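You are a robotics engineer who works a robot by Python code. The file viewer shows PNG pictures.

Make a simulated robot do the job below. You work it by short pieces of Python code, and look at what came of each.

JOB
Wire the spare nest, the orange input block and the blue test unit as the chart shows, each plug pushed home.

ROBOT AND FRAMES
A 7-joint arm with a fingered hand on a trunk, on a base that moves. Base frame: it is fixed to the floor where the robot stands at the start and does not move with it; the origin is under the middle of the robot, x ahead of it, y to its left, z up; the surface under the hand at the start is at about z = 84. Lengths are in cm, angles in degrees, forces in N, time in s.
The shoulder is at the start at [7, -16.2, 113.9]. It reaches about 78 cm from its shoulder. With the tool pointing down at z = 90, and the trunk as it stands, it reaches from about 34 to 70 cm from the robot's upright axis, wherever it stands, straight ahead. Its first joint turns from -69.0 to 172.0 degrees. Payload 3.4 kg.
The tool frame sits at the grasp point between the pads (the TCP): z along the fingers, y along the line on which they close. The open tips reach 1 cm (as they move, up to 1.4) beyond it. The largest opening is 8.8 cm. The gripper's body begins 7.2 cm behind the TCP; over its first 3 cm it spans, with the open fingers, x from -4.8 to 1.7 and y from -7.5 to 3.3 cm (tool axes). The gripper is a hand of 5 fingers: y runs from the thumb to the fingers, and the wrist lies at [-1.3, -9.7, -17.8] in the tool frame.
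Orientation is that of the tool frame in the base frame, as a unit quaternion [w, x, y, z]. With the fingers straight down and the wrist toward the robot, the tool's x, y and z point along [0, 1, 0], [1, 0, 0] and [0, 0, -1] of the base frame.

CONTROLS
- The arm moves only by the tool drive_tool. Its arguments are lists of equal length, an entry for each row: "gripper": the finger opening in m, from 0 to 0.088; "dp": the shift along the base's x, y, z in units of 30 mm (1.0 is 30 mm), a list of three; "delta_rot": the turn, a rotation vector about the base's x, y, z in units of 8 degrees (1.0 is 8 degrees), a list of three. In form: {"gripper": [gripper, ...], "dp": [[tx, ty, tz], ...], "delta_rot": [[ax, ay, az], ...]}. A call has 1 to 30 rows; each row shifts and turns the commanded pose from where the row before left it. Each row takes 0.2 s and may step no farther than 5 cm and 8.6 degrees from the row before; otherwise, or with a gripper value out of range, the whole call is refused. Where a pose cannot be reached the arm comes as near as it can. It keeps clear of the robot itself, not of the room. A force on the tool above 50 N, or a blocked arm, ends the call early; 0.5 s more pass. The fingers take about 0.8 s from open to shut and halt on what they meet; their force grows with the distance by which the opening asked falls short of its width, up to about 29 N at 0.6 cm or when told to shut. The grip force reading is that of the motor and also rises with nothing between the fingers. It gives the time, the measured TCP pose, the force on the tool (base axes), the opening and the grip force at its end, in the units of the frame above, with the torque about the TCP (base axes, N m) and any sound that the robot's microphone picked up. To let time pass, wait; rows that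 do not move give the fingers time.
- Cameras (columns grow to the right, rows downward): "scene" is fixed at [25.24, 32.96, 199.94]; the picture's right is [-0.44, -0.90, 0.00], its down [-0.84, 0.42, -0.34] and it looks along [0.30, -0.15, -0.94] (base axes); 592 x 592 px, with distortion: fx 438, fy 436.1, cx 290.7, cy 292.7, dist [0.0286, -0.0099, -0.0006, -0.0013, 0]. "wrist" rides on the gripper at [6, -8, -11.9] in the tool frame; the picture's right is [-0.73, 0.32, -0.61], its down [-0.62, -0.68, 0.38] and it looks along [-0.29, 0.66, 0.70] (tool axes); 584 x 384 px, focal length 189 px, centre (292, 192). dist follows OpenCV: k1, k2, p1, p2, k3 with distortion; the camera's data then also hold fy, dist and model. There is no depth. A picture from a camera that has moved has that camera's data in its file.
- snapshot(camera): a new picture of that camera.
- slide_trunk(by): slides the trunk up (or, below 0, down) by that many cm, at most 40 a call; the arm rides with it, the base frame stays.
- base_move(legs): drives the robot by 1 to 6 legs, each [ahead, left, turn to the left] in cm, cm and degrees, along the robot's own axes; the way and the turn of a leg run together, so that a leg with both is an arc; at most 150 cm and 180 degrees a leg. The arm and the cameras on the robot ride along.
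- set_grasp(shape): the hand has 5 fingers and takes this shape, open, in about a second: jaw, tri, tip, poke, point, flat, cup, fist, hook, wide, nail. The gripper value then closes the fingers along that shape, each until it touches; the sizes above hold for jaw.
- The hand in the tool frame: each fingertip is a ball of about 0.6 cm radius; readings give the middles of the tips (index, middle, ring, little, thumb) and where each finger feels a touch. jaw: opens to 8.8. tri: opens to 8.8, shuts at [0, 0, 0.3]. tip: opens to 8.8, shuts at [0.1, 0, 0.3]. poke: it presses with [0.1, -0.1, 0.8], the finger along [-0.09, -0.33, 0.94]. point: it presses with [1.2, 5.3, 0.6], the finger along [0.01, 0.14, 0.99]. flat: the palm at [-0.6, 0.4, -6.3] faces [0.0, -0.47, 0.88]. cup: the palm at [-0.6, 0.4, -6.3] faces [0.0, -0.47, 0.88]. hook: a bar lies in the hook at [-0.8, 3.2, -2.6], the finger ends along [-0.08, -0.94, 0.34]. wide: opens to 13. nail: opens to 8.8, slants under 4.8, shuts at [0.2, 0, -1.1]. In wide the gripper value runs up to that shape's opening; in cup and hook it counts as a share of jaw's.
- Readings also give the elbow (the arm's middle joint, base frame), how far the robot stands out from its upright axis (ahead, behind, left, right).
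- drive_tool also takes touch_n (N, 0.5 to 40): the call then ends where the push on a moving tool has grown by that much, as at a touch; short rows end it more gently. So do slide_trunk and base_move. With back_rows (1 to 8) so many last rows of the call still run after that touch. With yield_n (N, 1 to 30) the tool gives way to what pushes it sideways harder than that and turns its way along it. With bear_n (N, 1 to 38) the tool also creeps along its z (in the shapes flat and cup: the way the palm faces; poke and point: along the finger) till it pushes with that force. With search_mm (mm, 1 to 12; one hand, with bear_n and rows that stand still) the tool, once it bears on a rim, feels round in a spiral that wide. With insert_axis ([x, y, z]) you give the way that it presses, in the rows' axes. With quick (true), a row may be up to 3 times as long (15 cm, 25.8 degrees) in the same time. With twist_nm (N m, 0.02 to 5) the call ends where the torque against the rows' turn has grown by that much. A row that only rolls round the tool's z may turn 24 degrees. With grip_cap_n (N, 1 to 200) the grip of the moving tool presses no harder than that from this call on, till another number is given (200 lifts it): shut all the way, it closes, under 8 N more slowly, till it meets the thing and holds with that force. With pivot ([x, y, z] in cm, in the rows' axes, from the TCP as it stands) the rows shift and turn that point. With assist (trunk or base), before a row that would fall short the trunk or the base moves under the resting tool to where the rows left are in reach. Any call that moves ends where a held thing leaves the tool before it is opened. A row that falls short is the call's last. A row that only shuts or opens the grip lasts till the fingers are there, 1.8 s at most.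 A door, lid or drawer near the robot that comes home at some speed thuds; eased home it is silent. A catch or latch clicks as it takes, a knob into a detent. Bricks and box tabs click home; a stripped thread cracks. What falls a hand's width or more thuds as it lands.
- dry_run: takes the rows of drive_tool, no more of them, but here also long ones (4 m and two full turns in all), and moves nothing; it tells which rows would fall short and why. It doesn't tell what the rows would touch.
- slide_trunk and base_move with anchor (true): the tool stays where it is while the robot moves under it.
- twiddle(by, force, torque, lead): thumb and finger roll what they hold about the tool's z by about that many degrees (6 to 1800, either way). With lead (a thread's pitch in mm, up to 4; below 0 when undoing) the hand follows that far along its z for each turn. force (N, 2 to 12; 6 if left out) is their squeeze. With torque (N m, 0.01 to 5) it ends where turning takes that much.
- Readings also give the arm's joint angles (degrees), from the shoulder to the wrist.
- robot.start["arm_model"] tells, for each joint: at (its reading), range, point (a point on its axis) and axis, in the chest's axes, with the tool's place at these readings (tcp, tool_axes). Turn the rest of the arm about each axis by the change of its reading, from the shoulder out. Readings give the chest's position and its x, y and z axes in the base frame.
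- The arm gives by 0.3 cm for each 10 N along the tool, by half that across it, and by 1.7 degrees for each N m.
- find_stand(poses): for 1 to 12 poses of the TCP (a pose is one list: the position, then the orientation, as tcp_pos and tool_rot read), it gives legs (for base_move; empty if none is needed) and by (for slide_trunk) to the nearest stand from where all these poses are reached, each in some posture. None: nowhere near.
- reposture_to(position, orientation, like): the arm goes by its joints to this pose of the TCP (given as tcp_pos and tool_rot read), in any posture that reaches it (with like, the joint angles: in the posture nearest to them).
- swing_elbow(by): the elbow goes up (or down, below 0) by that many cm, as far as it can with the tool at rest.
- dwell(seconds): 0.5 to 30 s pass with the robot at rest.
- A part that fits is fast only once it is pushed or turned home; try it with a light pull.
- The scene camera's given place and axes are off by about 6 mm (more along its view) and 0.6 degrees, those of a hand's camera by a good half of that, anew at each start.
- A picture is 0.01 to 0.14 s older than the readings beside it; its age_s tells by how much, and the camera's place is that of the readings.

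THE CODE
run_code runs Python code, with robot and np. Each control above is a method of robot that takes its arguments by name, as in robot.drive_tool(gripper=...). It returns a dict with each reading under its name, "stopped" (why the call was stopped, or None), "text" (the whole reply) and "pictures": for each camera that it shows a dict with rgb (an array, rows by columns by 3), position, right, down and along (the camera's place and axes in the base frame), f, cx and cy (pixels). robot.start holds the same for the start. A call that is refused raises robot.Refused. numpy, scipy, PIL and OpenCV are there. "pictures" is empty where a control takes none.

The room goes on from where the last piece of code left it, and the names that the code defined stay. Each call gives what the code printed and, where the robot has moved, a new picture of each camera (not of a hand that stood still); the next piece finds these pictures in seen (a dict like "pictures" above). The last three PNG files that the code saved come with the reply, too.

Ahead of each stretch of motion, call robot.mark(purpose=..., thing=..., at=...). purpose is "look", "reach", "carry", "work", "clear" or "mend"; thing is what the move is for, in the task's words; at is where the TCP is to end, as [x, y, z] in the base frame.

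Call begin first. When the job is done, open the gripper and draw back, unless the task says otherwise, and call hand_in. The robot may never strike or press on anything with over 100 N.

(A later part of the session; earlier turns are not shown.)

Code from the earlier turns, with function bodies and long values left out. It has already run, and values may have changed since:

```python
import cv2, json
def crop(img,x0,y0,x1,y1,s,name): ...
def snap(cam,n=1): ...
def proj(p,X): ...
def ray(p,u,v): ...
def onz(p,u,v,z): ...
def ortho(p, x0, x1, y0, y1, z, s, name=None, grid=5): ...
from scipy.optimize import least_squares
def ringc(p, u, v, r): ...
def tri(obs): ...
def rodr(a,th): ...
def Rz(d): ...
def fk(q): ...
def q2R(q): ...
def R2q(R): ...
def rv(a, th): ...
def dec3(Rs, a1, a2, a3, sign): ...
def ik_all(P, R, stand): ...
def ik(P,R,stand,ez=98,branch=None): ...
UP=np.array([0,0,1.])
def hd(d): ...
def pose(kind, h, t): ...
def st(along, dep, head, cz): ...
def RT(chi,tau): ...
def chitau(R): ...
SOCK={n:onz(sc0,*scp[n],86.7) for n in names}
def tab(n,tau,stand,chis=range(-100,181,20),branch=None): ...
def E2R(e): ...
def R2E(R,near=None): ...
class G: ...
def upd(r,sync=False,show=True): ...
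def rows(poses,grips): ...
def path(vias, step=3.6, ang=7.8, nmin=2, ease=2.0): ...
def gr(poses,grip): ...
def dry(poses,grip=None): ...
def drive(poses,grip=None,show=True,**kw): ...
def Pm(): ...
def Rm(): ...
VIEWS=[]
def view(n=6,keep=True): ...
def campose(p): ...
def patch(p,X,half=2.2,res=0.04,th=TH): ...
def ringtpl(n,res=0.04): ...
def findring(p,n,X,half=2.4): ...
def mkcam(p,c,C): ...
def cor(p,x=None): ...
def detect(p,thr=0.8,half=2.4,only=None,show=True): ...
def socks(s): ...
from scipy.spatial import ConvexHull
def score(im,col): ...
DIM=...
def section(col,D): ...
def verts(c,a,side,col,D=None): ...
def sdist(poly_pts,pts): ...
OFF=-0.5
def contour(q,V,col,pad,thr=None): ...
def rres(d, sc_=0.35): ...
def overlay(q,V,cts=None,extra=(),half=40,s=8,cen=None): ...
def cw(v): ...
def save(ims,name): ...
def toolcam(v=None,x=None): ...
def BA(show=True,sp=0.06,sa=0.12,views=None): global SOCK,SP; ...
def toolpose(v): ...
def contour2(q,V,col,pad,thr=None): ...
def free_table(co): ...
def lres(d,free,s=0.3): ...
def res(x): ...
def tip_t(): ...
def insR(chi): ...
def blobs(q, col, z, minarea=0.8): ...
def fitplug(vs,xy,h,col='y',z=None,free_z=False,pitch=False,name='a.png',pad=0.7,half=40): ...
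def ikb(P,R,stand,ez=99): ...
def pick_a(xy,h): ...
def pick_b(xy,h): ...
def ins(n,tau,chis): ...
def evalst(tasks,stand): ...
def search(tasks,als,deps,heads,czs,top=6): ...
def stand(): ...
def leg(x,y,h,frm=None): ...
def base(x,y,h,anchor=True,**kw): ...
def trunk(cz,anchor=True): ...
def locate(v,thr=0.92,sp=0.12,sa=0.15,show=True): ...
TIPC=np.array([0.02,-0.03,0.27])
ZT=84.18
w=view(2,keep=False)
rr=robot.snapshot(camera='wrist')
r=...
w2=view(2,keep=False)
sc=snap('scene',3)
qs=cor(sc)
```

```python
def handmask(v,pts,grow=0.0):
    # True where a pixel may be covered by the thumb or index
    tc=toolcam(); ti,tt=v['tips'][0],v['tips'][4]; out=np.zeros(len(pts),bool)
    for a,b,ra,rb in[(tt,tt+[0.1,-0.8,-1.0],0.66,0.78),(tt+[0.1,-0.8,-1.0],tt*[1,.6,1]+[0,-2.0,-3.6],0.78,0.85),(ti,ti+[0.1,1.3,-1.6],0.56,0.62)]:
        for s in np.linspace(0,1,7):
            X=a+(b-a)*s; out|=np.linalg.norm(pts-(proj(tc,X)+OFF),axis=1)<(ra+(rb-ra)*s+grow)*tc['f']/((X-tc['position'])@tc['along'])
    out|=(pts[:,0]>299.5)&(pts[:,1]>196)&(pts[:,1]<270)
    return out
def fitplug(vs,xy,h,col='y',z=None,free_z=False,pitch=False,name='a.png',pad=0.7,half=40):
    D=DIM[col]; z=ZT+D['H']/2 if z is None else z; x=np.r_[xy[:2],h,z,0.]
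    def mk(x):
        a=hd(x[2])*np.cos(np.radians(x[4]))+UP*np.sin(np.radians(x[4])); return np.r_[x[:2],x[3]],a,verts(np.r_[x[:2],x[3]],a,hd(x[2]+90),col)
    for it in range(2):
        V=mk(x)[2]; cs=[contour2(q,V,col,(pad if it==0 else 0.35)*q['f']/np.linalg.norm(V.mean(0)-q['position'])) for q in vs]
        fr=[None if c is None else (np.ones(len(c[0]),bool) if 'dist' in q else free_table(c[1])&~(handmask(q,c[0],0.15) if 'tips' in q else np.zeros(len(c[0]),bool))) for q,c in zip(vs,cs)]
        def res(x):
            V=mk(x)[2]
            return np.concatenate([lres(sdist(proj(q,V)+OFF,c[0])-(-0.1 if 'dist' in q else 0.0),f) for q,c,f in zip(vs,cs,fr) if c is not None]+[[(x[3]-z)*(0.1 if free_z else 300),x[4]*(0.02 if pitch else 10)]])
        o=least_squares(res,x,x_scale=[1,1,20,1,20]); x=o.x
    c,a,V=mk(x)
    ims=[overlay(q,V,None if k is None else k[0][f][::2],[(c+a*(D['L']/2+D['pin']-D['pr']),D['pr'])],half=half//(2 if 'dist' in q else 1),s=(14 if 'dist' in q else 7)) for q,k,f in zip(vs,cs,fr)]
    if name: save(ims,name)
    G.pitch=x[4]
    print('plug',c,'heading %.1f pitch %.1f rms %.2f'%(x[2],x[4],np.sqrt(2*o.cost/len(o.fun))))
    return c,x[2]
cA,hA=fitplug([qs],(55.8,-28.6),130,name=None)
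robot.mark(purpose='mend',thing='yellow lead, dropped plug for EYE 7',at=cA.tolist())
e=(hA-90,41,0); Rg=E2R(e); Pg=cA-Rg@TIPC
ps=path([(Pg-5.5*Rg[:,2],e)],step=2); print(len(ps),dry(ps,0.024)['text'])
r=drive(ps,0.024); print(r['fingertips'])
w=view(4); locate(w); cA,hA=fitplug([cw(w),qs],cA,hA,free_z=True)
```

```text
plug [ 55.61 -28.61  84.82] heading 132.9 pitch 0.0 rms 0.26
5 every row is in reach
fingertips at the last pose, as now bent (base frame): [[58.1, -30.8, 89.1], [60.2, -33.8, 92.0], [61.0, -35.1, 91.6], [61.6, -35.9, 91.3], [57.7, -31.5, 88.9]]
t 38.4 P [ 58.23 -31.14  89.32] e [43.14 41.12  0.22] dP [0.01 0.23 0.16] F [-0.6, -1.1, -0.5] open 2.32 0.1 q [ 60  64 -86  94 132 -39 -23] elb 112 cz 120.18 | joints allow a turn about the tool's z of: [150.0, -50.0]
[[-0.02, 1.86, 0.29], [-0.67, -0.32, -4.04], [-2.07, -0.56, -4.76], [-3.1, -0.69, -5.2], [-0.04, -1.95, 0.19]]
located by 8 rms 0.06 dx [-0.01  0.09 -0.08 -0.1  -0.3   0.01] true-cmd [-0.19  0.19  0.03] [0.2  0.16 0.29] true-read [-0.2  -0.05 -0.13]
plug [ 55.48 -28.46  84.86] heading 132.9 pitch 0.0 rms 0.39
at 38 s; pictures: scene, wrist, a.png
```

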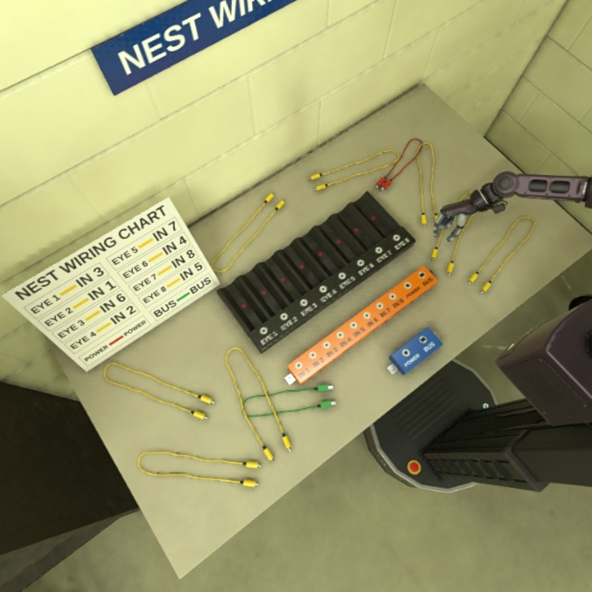

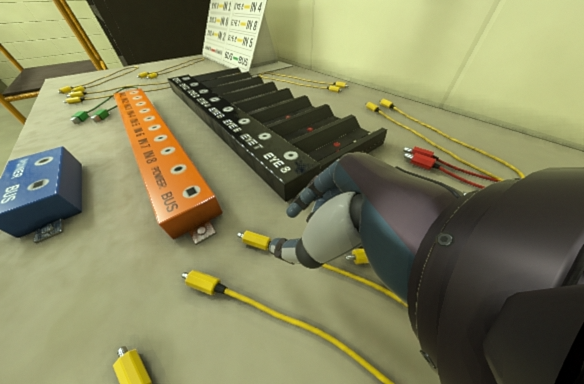

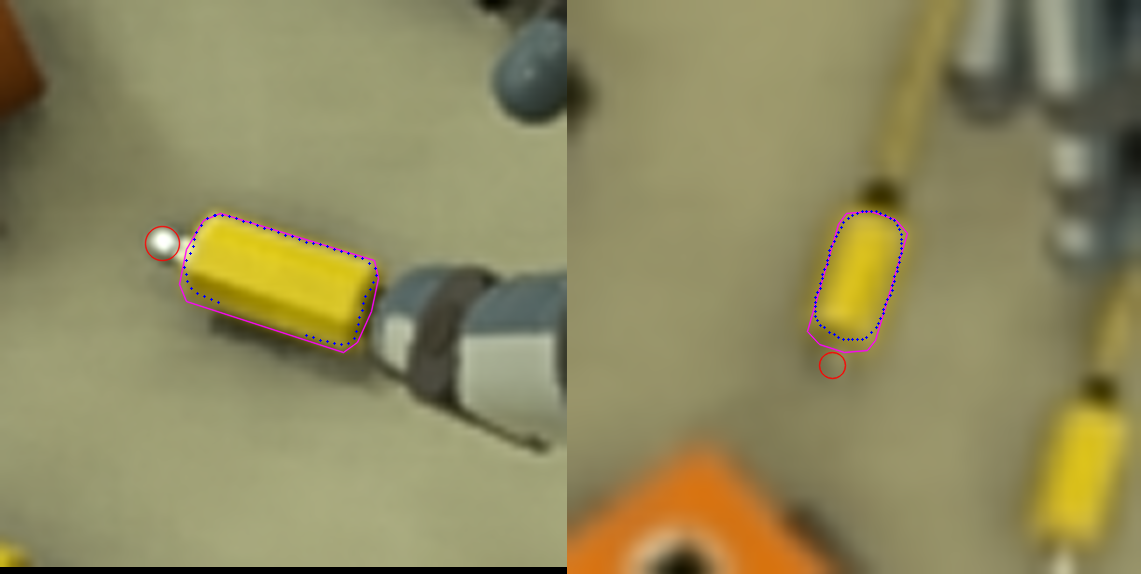

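```python
def touches(r=None):
    r=r or G.r; t=r.get('touch'); 
    if t is None: return None
    if isinstance(t,str): t=eval(t.replace('-,','None,').replace(', -]',', None]'))
    return t
cA[2]=ZT+0.64
e=np.array([hA-90,41,0]); Rg=E2R(e); Pg=cA-Rg@TIPC-(G.Pt-G.P)-[0,0,0.1]; print(Pg+(G.Pt-G.P))
ec=e-(R2E(G.Rt,e[0])-G.e)
ps=path([(Pg-1.0*Rg[:,2]+[0,0,0.6],ec),(Pg,ec)],step=1.2,ease=3)
r=drive(ps,0.022); print(len(ps),r['fingertips'])
wopen=view(3); locate(wopen); 
r=drive([(G.P,G.R)],0.0,grip_cap_n=5); print(r['fingertips'],type(r.get('touch')),r.get('touch'))
w=view(2,keep=False); crop(w['rgb'],240,190,340,280,8,'a.png'); crop(wopen['rgb'],240,190,340,280,8,'b.png')
```

```text
[ 55.63 -28.58  84.91]
t 40.3 P [ 55.73 -28.61  84.99] e [42.54 40.59 -0.18] dP [-0.09  0.16  0.11] F [0.1, -0.8, 1.4] open 2.2 0.0 q [ 57  61 -90  96 131 -30 -24] elb 110 cz 119.94 | touch: [-, -, -, -, [-0.51, -1.88, 0.89]] / joints allow a turn about the tool's z of: [10.0, -60.0]
8 [[0.01, 1.74, 0.28], [-0.67, -0.32, -4.04], [-2.07, -0.56, -4.76], [-3.1, -0.69, -5.2], [-0.05, -1.8, 0.17]]
located by 7 rms 0.03 dx [-0.05  0.08 -0.13 -0.04 -0.09 -0.05] true-cmd [-0.11  0.14  0.15] [-0.19 -0.19  0.27] true-read [-0.02 -0.02  0.05]
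t 41.1 P [ 55.69 -28.61  85.07] e [42.58 40.55 -0.09] dP [-0.13  0.16  0.19] F [0.1, 0.4, 1.9] open 0.76 3.9 q [ 57  61 -91  96 130 -30 -24] elb 110 cz 119.94 | mean force: [0.0, -0.63, 1.36] / touch: [[0.1, 0.66, 0.49], -, -, -, [-0.16, -1.22, 0.66]] / joints allow a turn about the tool's z of: [10.0, -60.0]
[[0.0, 1.04, 0.38], [-0.67, -0.32, -4.04], [-2.07, -0.56, -4.76], [-3.1, -0.69, -5.2], [0.06, -1.29, 0.32]] <class 'list'> [[0.1, 0.66, 0.49], None, None, None, [-0.16, -1.22, 0.66]]
at 41 s; pictures: scene, wrist, a.png, b.png
```

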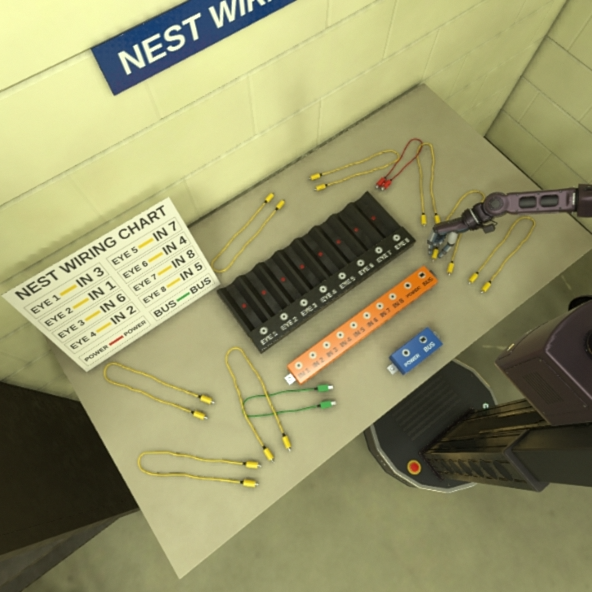

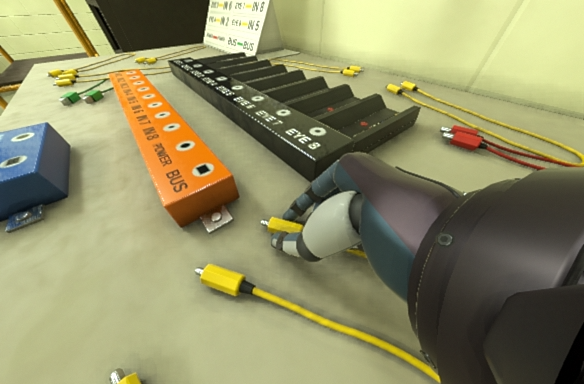

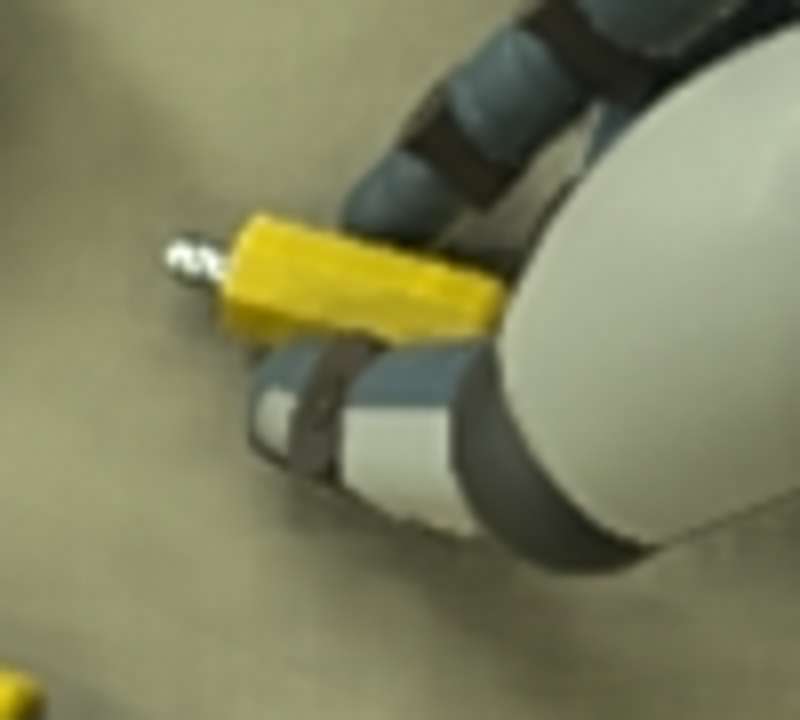

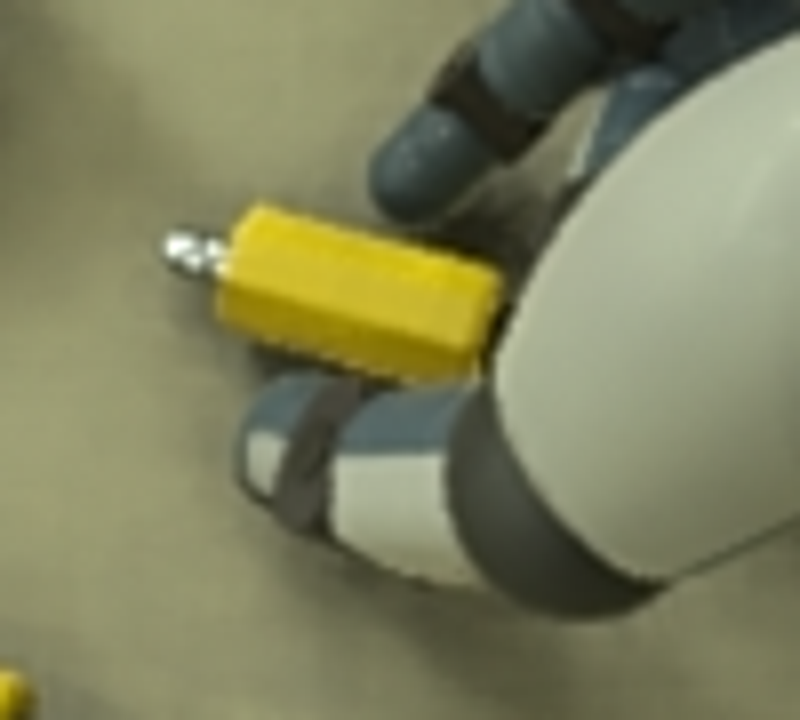

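```python
def tinfo():
    r=G.r; t=r.get('touch') or [None]*5; s=''
    dn=Rm().T@(-UP)
    for i,nm in((0,'idx'),(4,'thumb')):
        f=np.array(r['fingertips'][i]); s+=' %s %s'%(nm,f)
        if t[i] is not None: d=np.array(t[i])-f; s+=' touch %s rel %s down %.2f;'%(np.array(t[i]),d,d@dn)
    print(s,[i for i in(1,2,3) if t[i] is not None])
r=drive([(G.P+[0,0,0.04],G.R),(G.P+[0,0,0.08],G.R),(G.P+[0,0,0.08],G.R)],0.0,grip_cap_n=6.5); tinfo()
w=view(2,keep=False); crop(w['rgb'],240,190,340,280,8,'a.png')
```

```text
t 41.9 P [ 55.68 -28.62  85.06] e [42.58 40.55 -0.09] dP [-0.14  0.15  0.1 ] F [0.2, 0.7, -0.2] open 1.0 3.1 q [ 57  61 -91  97 130 -30 -24] elb 110 cz 119.94 | touch: [[0.11, 0.63, 0.31], -, -, -, [-0.01, -0.81, 0.29]] / joints allow a turn about the tool's z of: [10.0, -60.0]
 idx [0.13 0.91 0.34] touch [0.11 0.63 0.31] rel [-0.02 -0.28 -0.03] down -0.01; thumb [ 0.01 -1.26  0.29] touch [-0.01 -0.81  0.29] rel [-0.02  0.45  0.  ] down 0.01; []
at 42 s; pictures: scene, wrist, a.png
```

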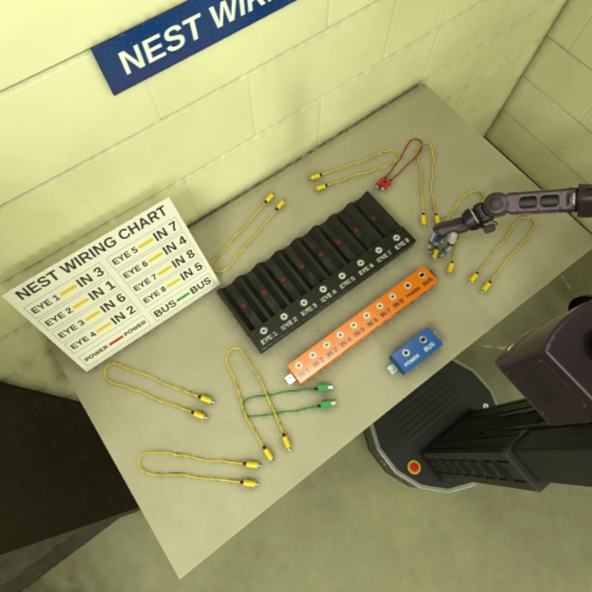

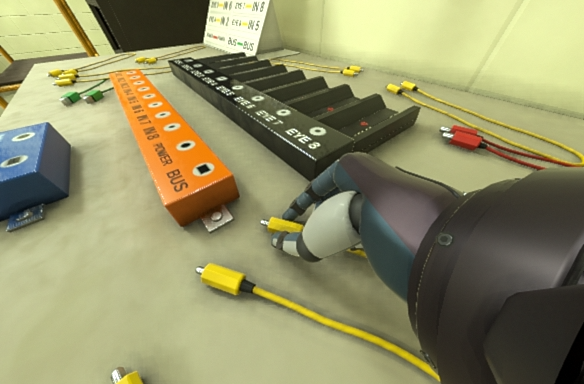

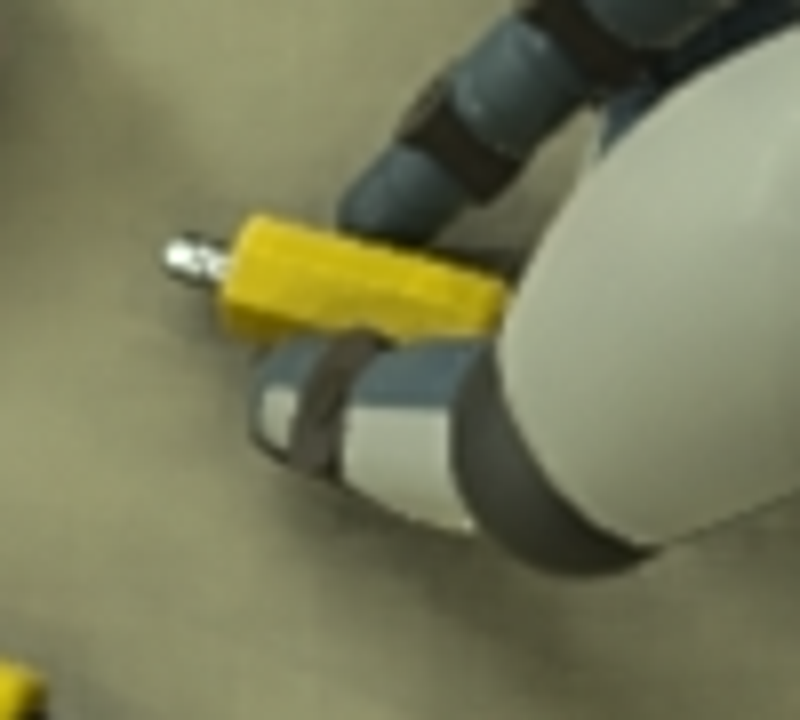

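```python
r=drive(path([(G.P+[0.2,0,2.0],G.e+[0,-1,0])],step=1.0),0.0); tinfo()
wa=view(2,keep=False)
r=robot.dwell(seconds=1.5); upd(r); tinfo()
wb=view(2,keep=False); crop(wa['rgb'],240,190,340,280,8,'a.png'); crop(wb['rgb'],240,190,340,280,8,'b.png')
```

```text
t 43.0 P [ 55.88 -28.51  87.06] e [42.73 39.72 -0.37] dP [-0.14  0.26  0.1 ] F [-0.7, -0.1, 0.5] open 0.94 3.3 q [ 60  63 -92 100 127 -30 -20] elb 112 cz 119.94 | touch: [[0.14, 0.65, 0.28], -, -, -, [-0.01, -0.88, 0.27]] / joints allow a turn about the tool's z of: [10.0, -60.0]
 idx [0.13 0.91 0.34] touch [0.14 0.65 0.28] rel [ 0.01 -0.26 -0.06] down -0.05; thumb [ 0.01 -1.26  0.29] touch [-0.01 -0.88  0.27] rel [-0.02  0.38 -0.02] down -0.01; []
t 44.9 P [ 55.93 -28.46  87.03] e [42.7  39.77 -0.47] dP [-0.09  0.31  0.07] F [-1.0, -0.3, -0.4] open 0.94 3.2 q [ 60  63 -92 100 128 -30 -20] elb 112 cz 119.94 | mean force: [0.17, 0.1, -0.14] / touch: [[0.13, 0.58, 0.31], -, -, -, [-0.01, -0.85, 0.22]]
 idx [0.13 0.91 0.34] touch [0.13 0.58 0.31] rel [ 0.   -0.33 -0.03] down -0.02; thumb [ 0.01 -1.26  0.29] touch [-0.01 -0.85  0.22] rel [-0.02  0.41 -0.07] down -0.04; []
at 45 s; pictures: scene, wrist, a.png, b.png
```

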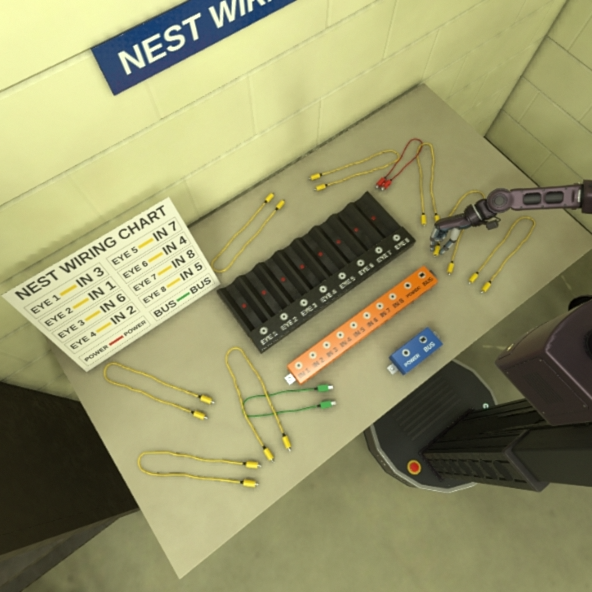

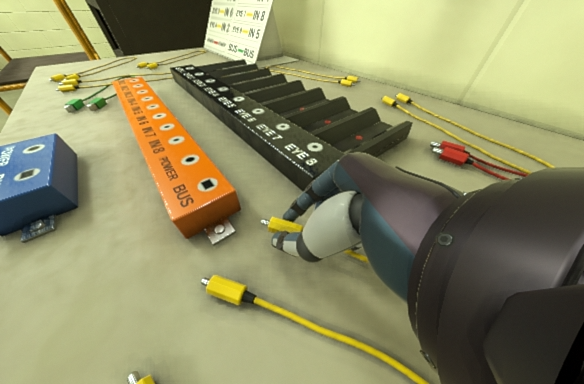

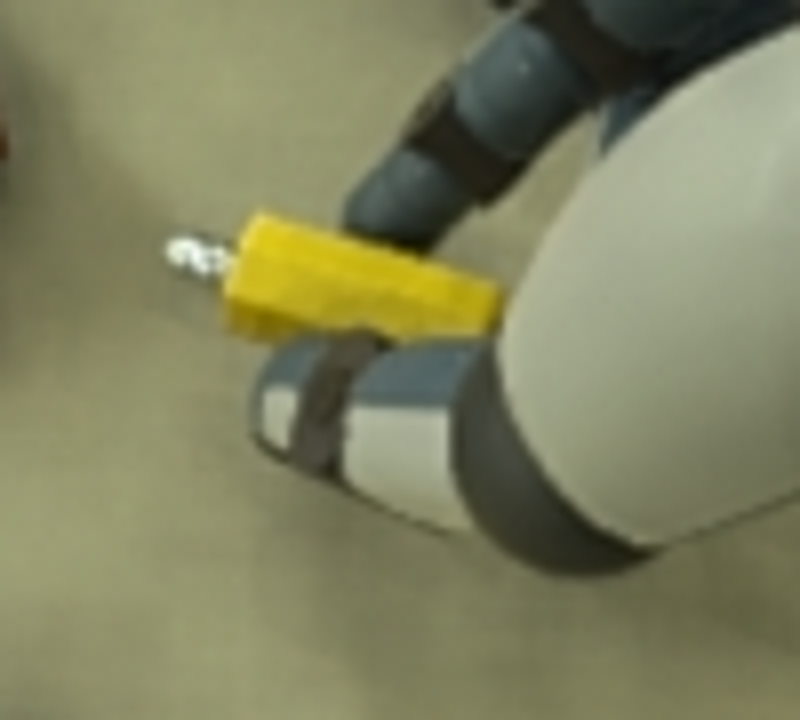

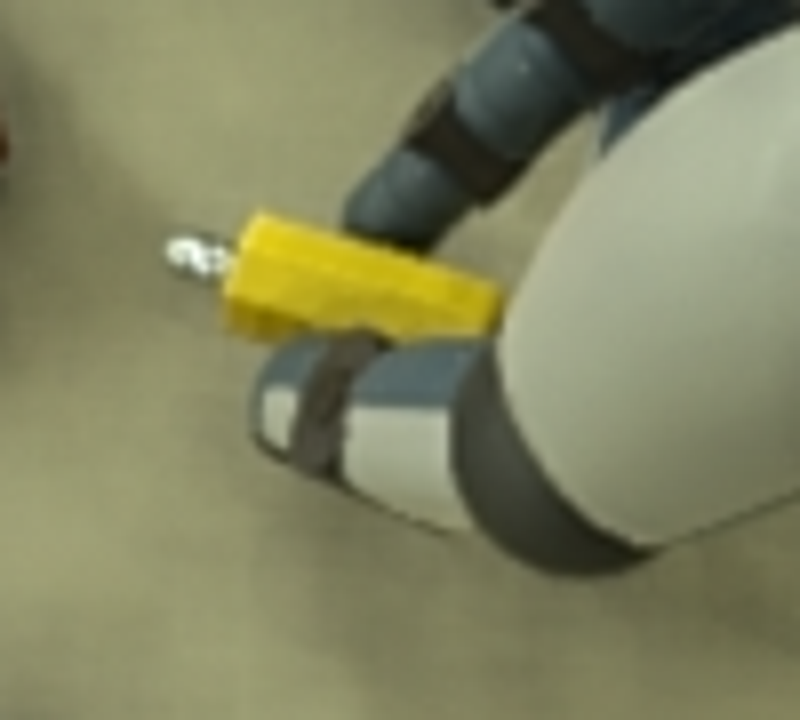

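```python
G.c=np.array([0.05,-0.14,0.28]); G.a=np.array([np.cos(np.radians(40.6)),0,np.sin(np.radians(40.6))])
Ri=insR(112); ei=R2E(Ri,100); Ph=SOCK['E7']+[0,0,1.5]-Ri@tip_t(); print(Ph,ei)
P0=G.P.copy(); e0=G.e.copy()
ps=path([(P0+[0.5,1,4],e0+[8,-14,0]),((P0+Ph)/2*[1,1,0]+[0,0,95],(e0+ei)/2),(Ph+[0,0,2.0],ei+[-3,4,0]),(Ph,ei)])
o=dry(ps); print(len(ps),o['text'])
if 'every row is in reach' in o['text']:
    robot.mark(purpose='carry',thing='yellow lead, plug to EYE 7',at=(Ph-[0,0,2.5]).tolist())
    r=drive(ps); tinfo()
    w=view(4); crop(w['rgb'],220,170,340,290,8,'a.png')
    sc=snap('scene',2); crop(sc['rgb'],340,180,560,350,6,'b.png')
```

```text
[ 62.68 -13.5   91.49] [112.  -49.4   0. ]
17 every row is in reach
fingertips at the last pose, as now bent (base frame): [[62.4, -12.3, 91.3], [60.0, -14.7, 95.0], [60.5, -14.7, 96.5], [60.7, -14.7, 97.5], [63.3, -14.4, 91.4]]
t 48.8 P [ 62.61 -13.3   91.56] e [112.41 -49.59  -0.07] dP [-0.07  0.2   0.07] F [-0.5, -0.9, -0.8] open 0.94 2.8 q [  74   41 -102  109   29  -20  -16] elb 113 cz 120.13 | touch: [[0.12, 0.65, 0.36], -, -, -, [0.07, -0.89, 0.26]] / joints allow a turn about the tool's z of: [100.0, -40.0]
 idx [0.13 0.91 0.34] touch [0.12 0.65 0.36] rel [-0.01 -0.26  0.02] down 0.01; thumb [ 0.13 -1.22  0.33] touch [ 0.07 -0.89  0.26] rel [-0.06  0.33 -0.07] down -0.09; []
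at 49 s; pictures: scene, wrist, a.png, b.png
```

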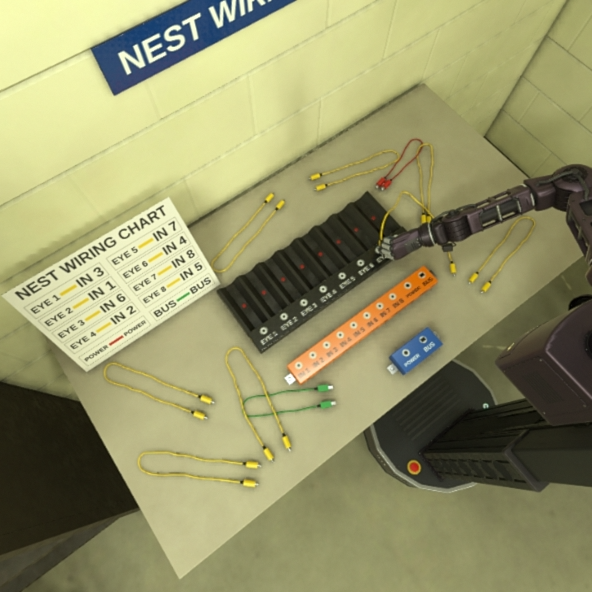

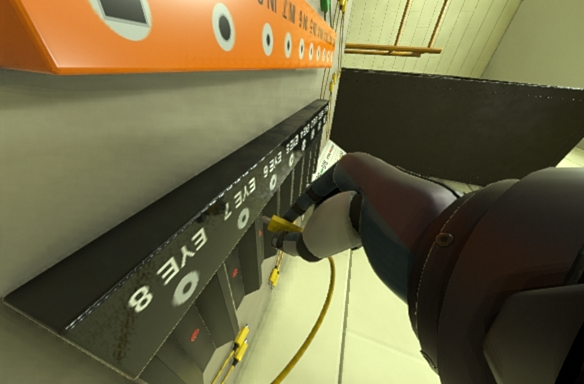

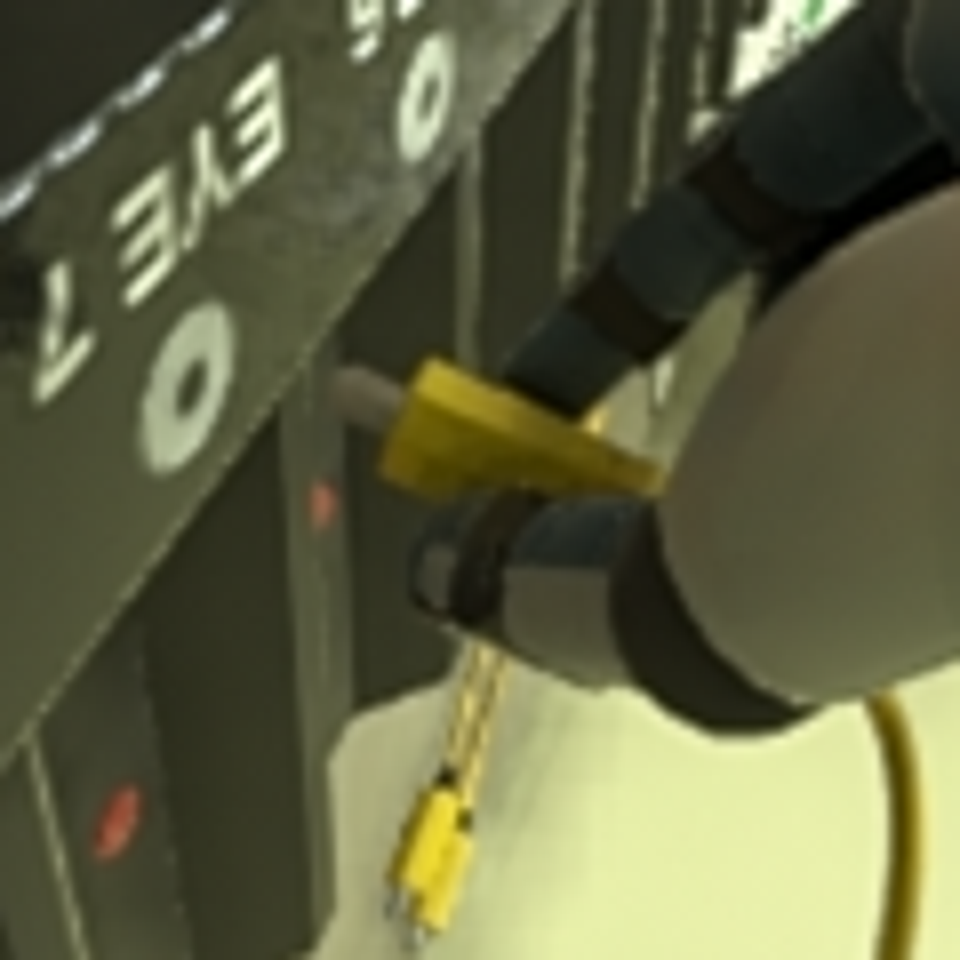

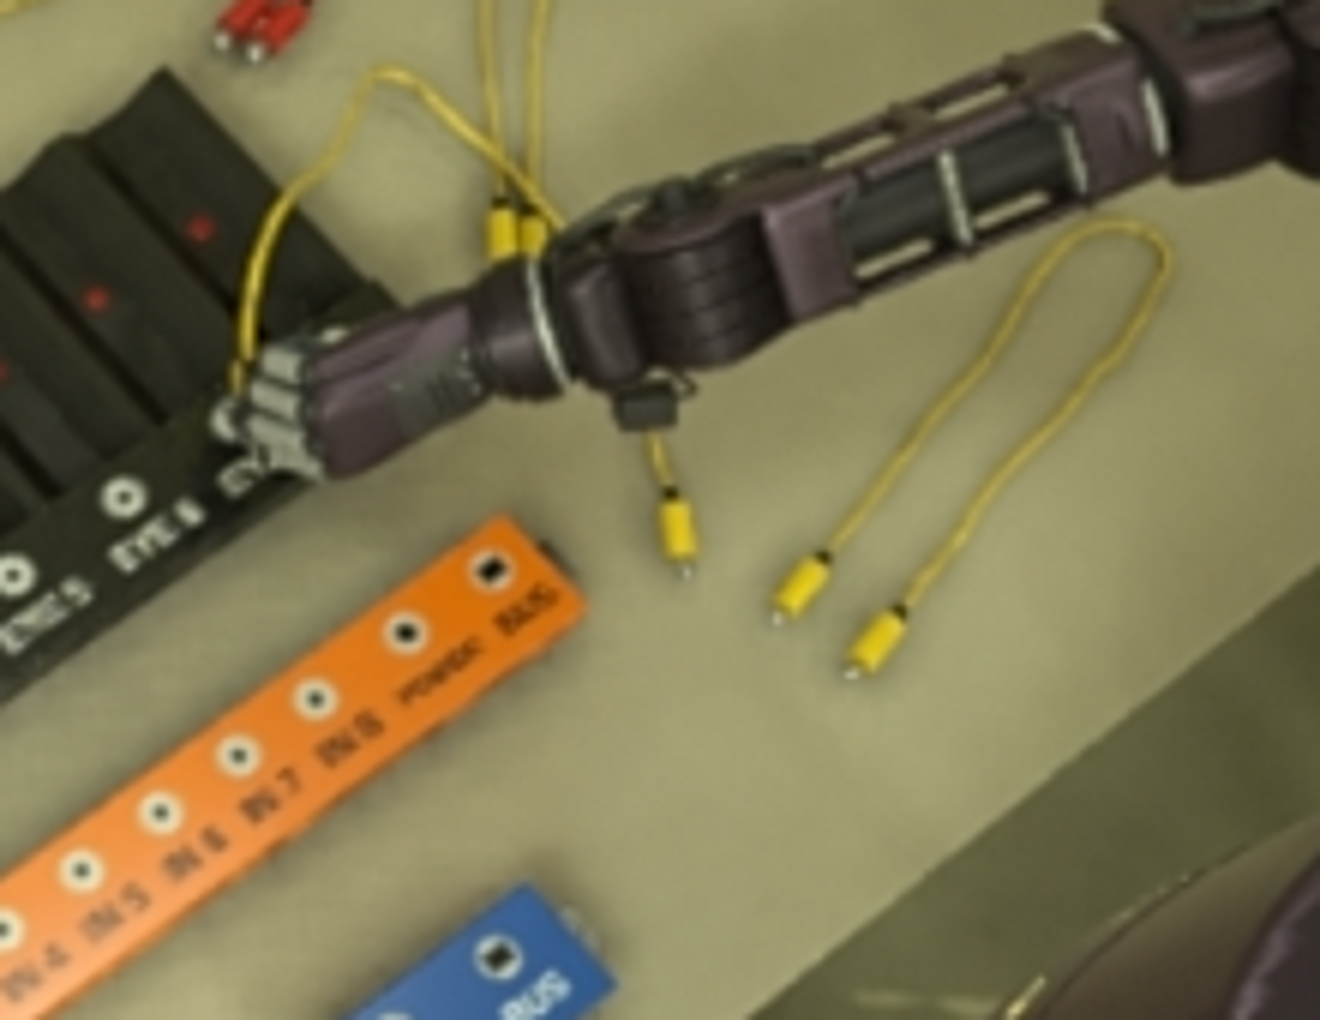

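```python
w=view(16); VIEWS.pop(-2); locate(w)
def enh(im,x0,y0,x1,y1,s,g=0.6):
    a=np.asarray(im,np.float32)[y0:y1,x0:x1]; a=cv2.resize(a,None,fx=s,fy=s,interpolation=cv2.INTER_CUBIC).clip(0,255); hi=np.percentile(a,99)
    return (255*(a/hi).clip(0,1)**g).astype(np.uint8)
save([enh(w['rgb'],250,200,305,250,14,0.8),enh(wb['rgb'],250,200,305,250,14,1.0)],'a.png')
print(list(w['obs']))
```

```text
located by 5 rms 0.05 dx [ 0.11  0.07 -0.11 -0.04  0.09  0.03] true-cmd [-0.15  0.08  0.06] [ 0.18 -0.16 -0.1 ] true-read [-0.08 -0.12 -0.01]
['E6', 'E7', 'E8', 'I7', 'I8']
at 49 s; pictures: a.png
```

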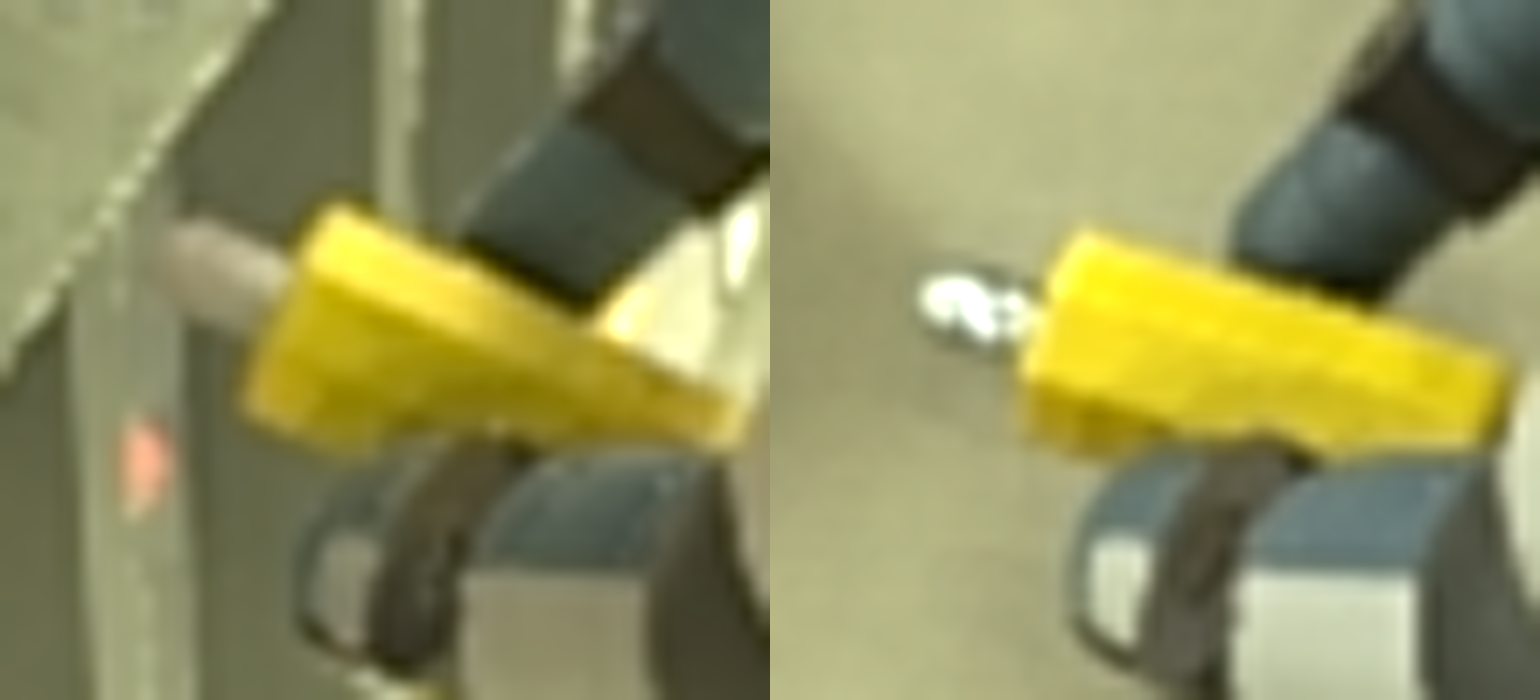

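```python
def pinpts(c,a,side,col,D=None):
    D=D or DIM[col]; side=side-(side@a)*a; side/=np.linalg.norm(side); u=np.cross(a,side)
    if col=='g':
        ring=np.array([sx*D['pw']/2*side+sy*D['ph']/2*u for sx in(1,-1) for sy in(1,-1)])
        return np.vstack([c+a*D['L']/2+ring,c+a*(D['L']/2+D['pin'])+ring])
    th=np.linspace(0,2*np.pi,20,endpoint=False); ring=np.outer(np.cos(th),side)+np.outer(np.sin(th),u); pr=D['pr']; rr=D.get('rr',pr)
    return np.vstack([c+a*D['L']/2+pr*ring]+[c+a*(D['L']/2+D['pin']-rr+rr*np.sin(f))+(pr-rr+rr*np.cos(f))*ring for f in(0,.4,.8,1.2,1.55)])
def hullsamp(uv,ds=0.8):
    P_=uv[ConvexHull(uv).vertices]; Q=np.roll(P_,-1,0); Ls=np.linalg.norm(Q-P_,axis=1); cs=np.r_[0,np.cumsum(Ls)]
    s=np.arange(ds/2,cs[-1],ds); i=np.searchsorted(cs,s)-1; t=(Q-P_)[i]/Ls[i,None]
    return P_[i]+t*(s-cs[i])[:,None],np.c_[t[:,1],-t[:,0]]
def edges(im,pts,nrm,rng,col=None):
    k=np.arange(-rng-1.5,rng+1.51,0.25); X=pts[:,None,:]+k[None,:,None]*nrm[:,None,:]
    pr=cv2.remap(im,X[...,0].astype(np.float32),X[...,1].astype(np.float32),cv2.INTER_CUBIC)
    g=(pr[:,4:]-pr[:,:-4]); kk=k[2:-2]
    if col is None: m=np.linalg.norm(g,axis=2)
    else:
        d=pr[:,2:5].mean(1)-pr[:,-5:-2].mean(1); d/=np.linalg.norm(d,axis=1)[:,None]+1e-6; m=np.maximum(0,-(g*d[:,None,:]).sum(2))
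    mm=m*np.exp(-0.5*(kk/(rng*1.1))**2); j=mm.argmax(1); wgt=np.maximum(0,m-0.5*m[np.arange(len(m)),j][:,None])*(abs(kk[None]-kk[j][:,None])<1.3)
    off=(wgt*kk).sum(1)/(wgt.sum(1)+1e-6)
    return pts+off[:,None]*nrm,m[np.arange(len(m)),j]
def measure(q,c,a,side,col,D=None,rng=2.0,mask=None):
    D=D or DIM[col]; im=np.asarray(q['rgb'],np.float32); ub=proj(q,verts(c,a,side,col,D))+OFF; up=proj(q,pinpts(c,a,side,col,D))+OFF
    ur=proj(q,pinpts(c,-a,side,'y',dict(L=D['L'],pin=1.2,pr=0.42)))+OFF
    pb,nb=hullsamp(ub); pp,npn=hullsamp(up)
    kb=(sdist(up,pb)>1.0)&(sdist(ur,pb)>1.2); kp=sdist(ub,pp)>1.5
    if mask is not None: kb&=~mask(pb); kp&=~mask(pp)
    eb,sb=edges(im,pb[kb],nb[kb],rng,col) if kb.any() else (np.zeros((0,2)),np.zeros(0))
    ep,sp_=edges(im,pp[kp],npn[kp],min(rng,1.3)) if kp.any() else (np.zeros((0,2)),np.zeros(0))
    return eb,np.clip(sb/25,0,1),ep,np.clip(sp_/25,0,1)
def cauchy(d,s=0.25): return np.sign(d)*s*np.sqrt(np.log1p((d/s)**2))
def eres(q,c,a,side,col,M,D=None,wp=0.5):
    eb,wb_,ep,wpn=M; o=[]
    if len(eb): o.append(wb_*cauchy(sdist(proj(q,verts(c,a,side,col,D))+OFF,eb)))
    if len(ep): o.append(wp*wpn*cauchy(sdist(proj(q,pinpts(c,a,side,col,D))+OFF,ep)))
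    return np.concatenate(o) if o else np.zeros(0)
def ov2(q,c,a,side,col,M=None,half=26,s=14,D=None,extra=(),cen=None,gain=True):
    uv=proj(q,verts(c,a,side,col,D))+OFF; up=proj(q,pinpts(c,a,side,col,D))+OFF; cc=np.round(np.vstack([uv,up[::8]]).mean(0) if cen is None else cen).astype(int)
    im=cv2.getRectSubPix(np.asarray(q['rgb'],np.float32),(2*half+1,2*half+1),(float(cc[0]),float(cc[1])))
    im=cv2.resize(im,None,fx=s,fy=s,interpolation=cv2.INTER_CUBIC).clip(0,255)
    if gain: im=255*(im/np.percentile(im,99)).clip(0,1)**0.85
    im=im.astype(np.uint8).copy(); T=lambda x:np.round((np.asarray(x)-cc+half+.5)*s-.5).astype(np.int32)
    for u in(uv,up): cv2.polylines(im,[T(u[ConvexHull(u).vertices])],True,(255,0,255),1,cv2.LINE_AA)
    if M is not None:
        for x in T(np.vstack([M[0],M[2]])): cv2.circle(im,tuple(int(t) for t in x),2,(0,0,255),-1)
    for X in extra: cv2.drawMarker(im,tuple(int(t) for t in T(proj(q,X)+OFF)),(255,0,0),cv2.MARKER_CROSS,12,1)
    return im
# size of the plug from table views
BA(); vs=[cw(v) for v in VIEWS]; print([round(v.get('t',0)) for v in VIEWS])
sets=[((44.35,-34.14,112.7),[5,6]),((40.46,-35.68,112.5),[5,6]),((49.36,-29.66,106),[1,2]),((49.69,-30.68,134.8),[3,4]),((55.48,-28.46,133),[7,8])]
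x=np.r_[84.82,2.6,1.28,1.0,0.27,np.concatenate([np.r_[s[0],0] for s in sets])]
def mk(x,i):
    p=x[5+4*i:9+4*i]; a=hd(p[2]); return np.r_[p[:2],x[0]],a,hd(p[2]+90)*np.cos(np.radians(p[3]))+UP*np.sin(np.radians(p[3]))
mkD=lambda x:dict(L=x[1],W=x[2],H=x[2],pin=x[3],pr=x[4])
for it,rng in enumerate((2.5,1.8,1.2,1.2)):
    Ms=[[measure(vs[k],*mk(x,i),'y',mkD(x),rng,lambda p:handmask(vs[k],p,0.12)) for k in s[1]] for i,s in enumerate(sets)]
    f=lambda x:np.concatenate([eres(vs[k],*mk(x,i),'y',M,mkD(x)) for i,s in enumerate(sets) for k,M in zip(s[1],Ms[i])]+[x[8::4]*0.1])
    o=least_squares(f,x,x_scale=np.r_[[1]*5,[1,1,20,20]*len(sets)]); x=o.x
print(x,np.sqrt(2*o.cost/len(o.fun)))
save([ov2(vs[k],*mk(x,i),'y',Ms[i][1],D=mkD(x),half=36,s=8) for i,k in((1,6),(2,2),(4,8))],'a.png')
```

```text
SP [60.01  2.95 87.41 10.11  6.69 46.29  5.97 87.22 10.1   4.59 21.56 26.85 34.53 -7.69 87.61  9.99  5.99] 
sd [0.06 0.07 0.05 0.09 0.01 0.06 0.07 0.05 0.09 0.01 0.05 0.06 0.06 0.05 0.06 0.15 0.02] 
w [ 0.05 -0.11 -0.56 -0.3  -0.07  0.03] [0.03 0.03 0.07 0.06 0.08 0.08] 
s [-0.08 -0.04 -0.53  0.47 -0.05 -0.01] 
rms [0.03 0.03 0.04 0.04 0.03 0.03 0.03 0.04 0.02 0.03 0.04] cost 34.02104754173615
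[0, 4, 8, 12, 19, 25, 27, 38, 40, 49]
[ 84.75   2.66   1.26   0.88   0.12  44.37 -34.08 112.5   14.75  40.43 -35.7  112.26 -10.31  49.36 -29.56 105.76  -6.55  49.69 -30.67 135.15 -16.72  55.52
 -28.42 132.96  -7.72] 0.20453093967293054
at 49 s; pictures: a.png
```

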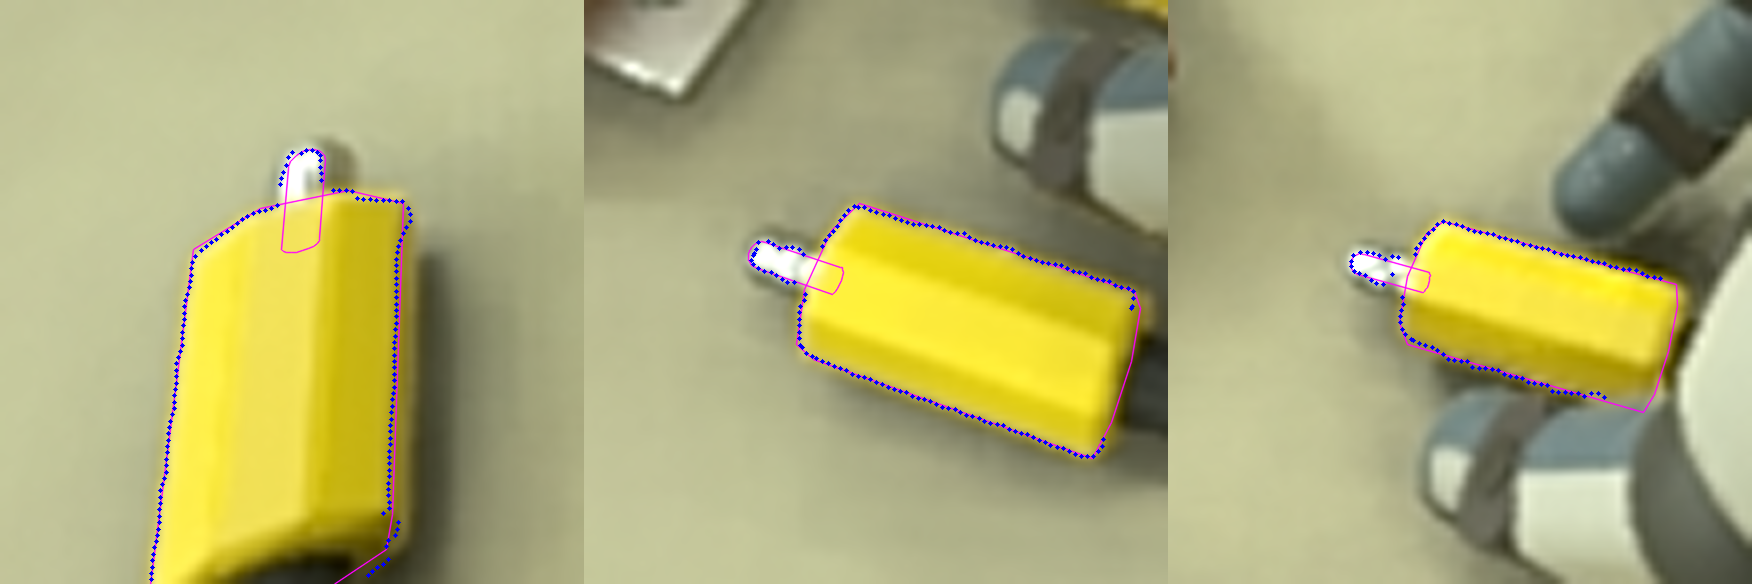

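```python
ZT=84.12; DIM['y']=dict(L=2.65,W=1.28,H=1.28,pin=1.03,pr=0.24)
def inpose(x):
    # x: along, y, perp offsets of the centre; pitch (from tool x toward z), yaw (toward +y), roll
    ph,yw,ro=np.radians(x[3:6]); a0=np.array([np.cos(ph),0,np.sin(ph)]); n=np.array([-np.sin(ph),0,np.cos(ph)]); Y=np.array([0,1.,0])
    a=a0*np.cos(yw)+Y*np.sin(yw); s0=Y*np.cos(yw)-a0*np.sin(yw); side=s0*np.cos(ro)+n*np.sin(ro)
    return G.mid+x[0]*a+x[1]*s0+x[2]*n,a,side
def inhand(v,x0,prior=None,sig=(0.3,0.04,0.1,8,4,8),wp=0.3,name='a.png',extra=(),col=None):
    col=col or G.col; q=toolcam(v); tips=v['tips']; G.mid=(tips[0]+tips[4])/2+[0,0.04,0]
    mask=lambda p:handmask(v,p,0.10)&~((p[:,1]<proj(q,G.mid)[1]-1)&(p[:,0]<299)&G.topfree)
    x=np.array(x0,float); prior=x.copy() if prior is None else np.array(prior,float); sig=np.array(sig)
    for rng in(3.0,2.2,1.5,1.1,1.1):
        M=measure(q,*inpose(x),col,None,rng,mask); s=0.25 if rng<2 else 0.8
        def f(x):
            c,a,side=inpose(x); o=[M[1]*cauchy(sdist(proj(q,verts(c,a,side,col))+OFF,M[0]),s)/0.3]
            if len(M[2]): o.append(wp*M[3]*cauchy(sdist(proj(q,pinpts(c,a,side,col))+OFF,M[2]),s)/0.3)
            return np.concatenate(o+[(x-prior)/sig])
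        o=least_squares(f,x,x_scale=[1,1,1,30,30,30]); x=o.x
    c,a,side=inpose(x); sd=np.sqrt(np.diag(np.linalg.inv(o.jac.T@o.jac)))
    print('in hand',x,'sd',sd,'cost %.1f n %d'%(o.cost,len(M[0])),'tip',c+a*(DIM[col]['L']/2+DIM[col]['pin']))
    im=ov2(q,c,a,side,col,M,extra=extra)
    if name: save([im],name)
    return x,c,a,side,im
G.topfree=True
wb['tips']=np.array([[0.13,0.91,0.34],[0]*3,[0]*3,[0]*3,[0.01,-1.26,0.29]])
ims=[]
ims.append(inhand(wb,[0,0,0,40.6,0,0],name=None)[-1])
for x0 in([0,0,0,30,4,0],[0,0,0,22,0,0],[0,0,0,40,10,0]):
    ims.append(inhand(w,x0,prior=[0,0,0.05,34,2,0],name=None,wp=0.6)[-1])
save(ims[:2],'a.png')
```

```text
in hand [-0.12  0.    0.02 43.11  1.51 11.84] sd [0.03 0.03 0.06 2.77 1.84 1.85] cost 12.3 n 51 tip [ 1.69 -0.08  1.86]
in hand [-0.12 -0.01  0.1  28.67  3.46  4.91] sd [0.02 0.03 0.06 2.72 1.72 2.75] cost 11.4 n 53 tip [2.04 0.01 1.49]
in hand [-0.12 -0.01  0.1  28.62  3.41  4.9 ] sd [0.02 0.03 0.06 2.73 1.73 2.75] cost 11.2 n 53 tip [2.04 0.01 1.49]
in hand [-0.12 -0.01  0.1  28.85  3.55  4.75] sd [0.02 0.03 0.06 2.69 1.7  2.79] cost 11.0 n 53 tip [2.04 0.01 1.5 ]
at 49 s; pictures: a.png
```

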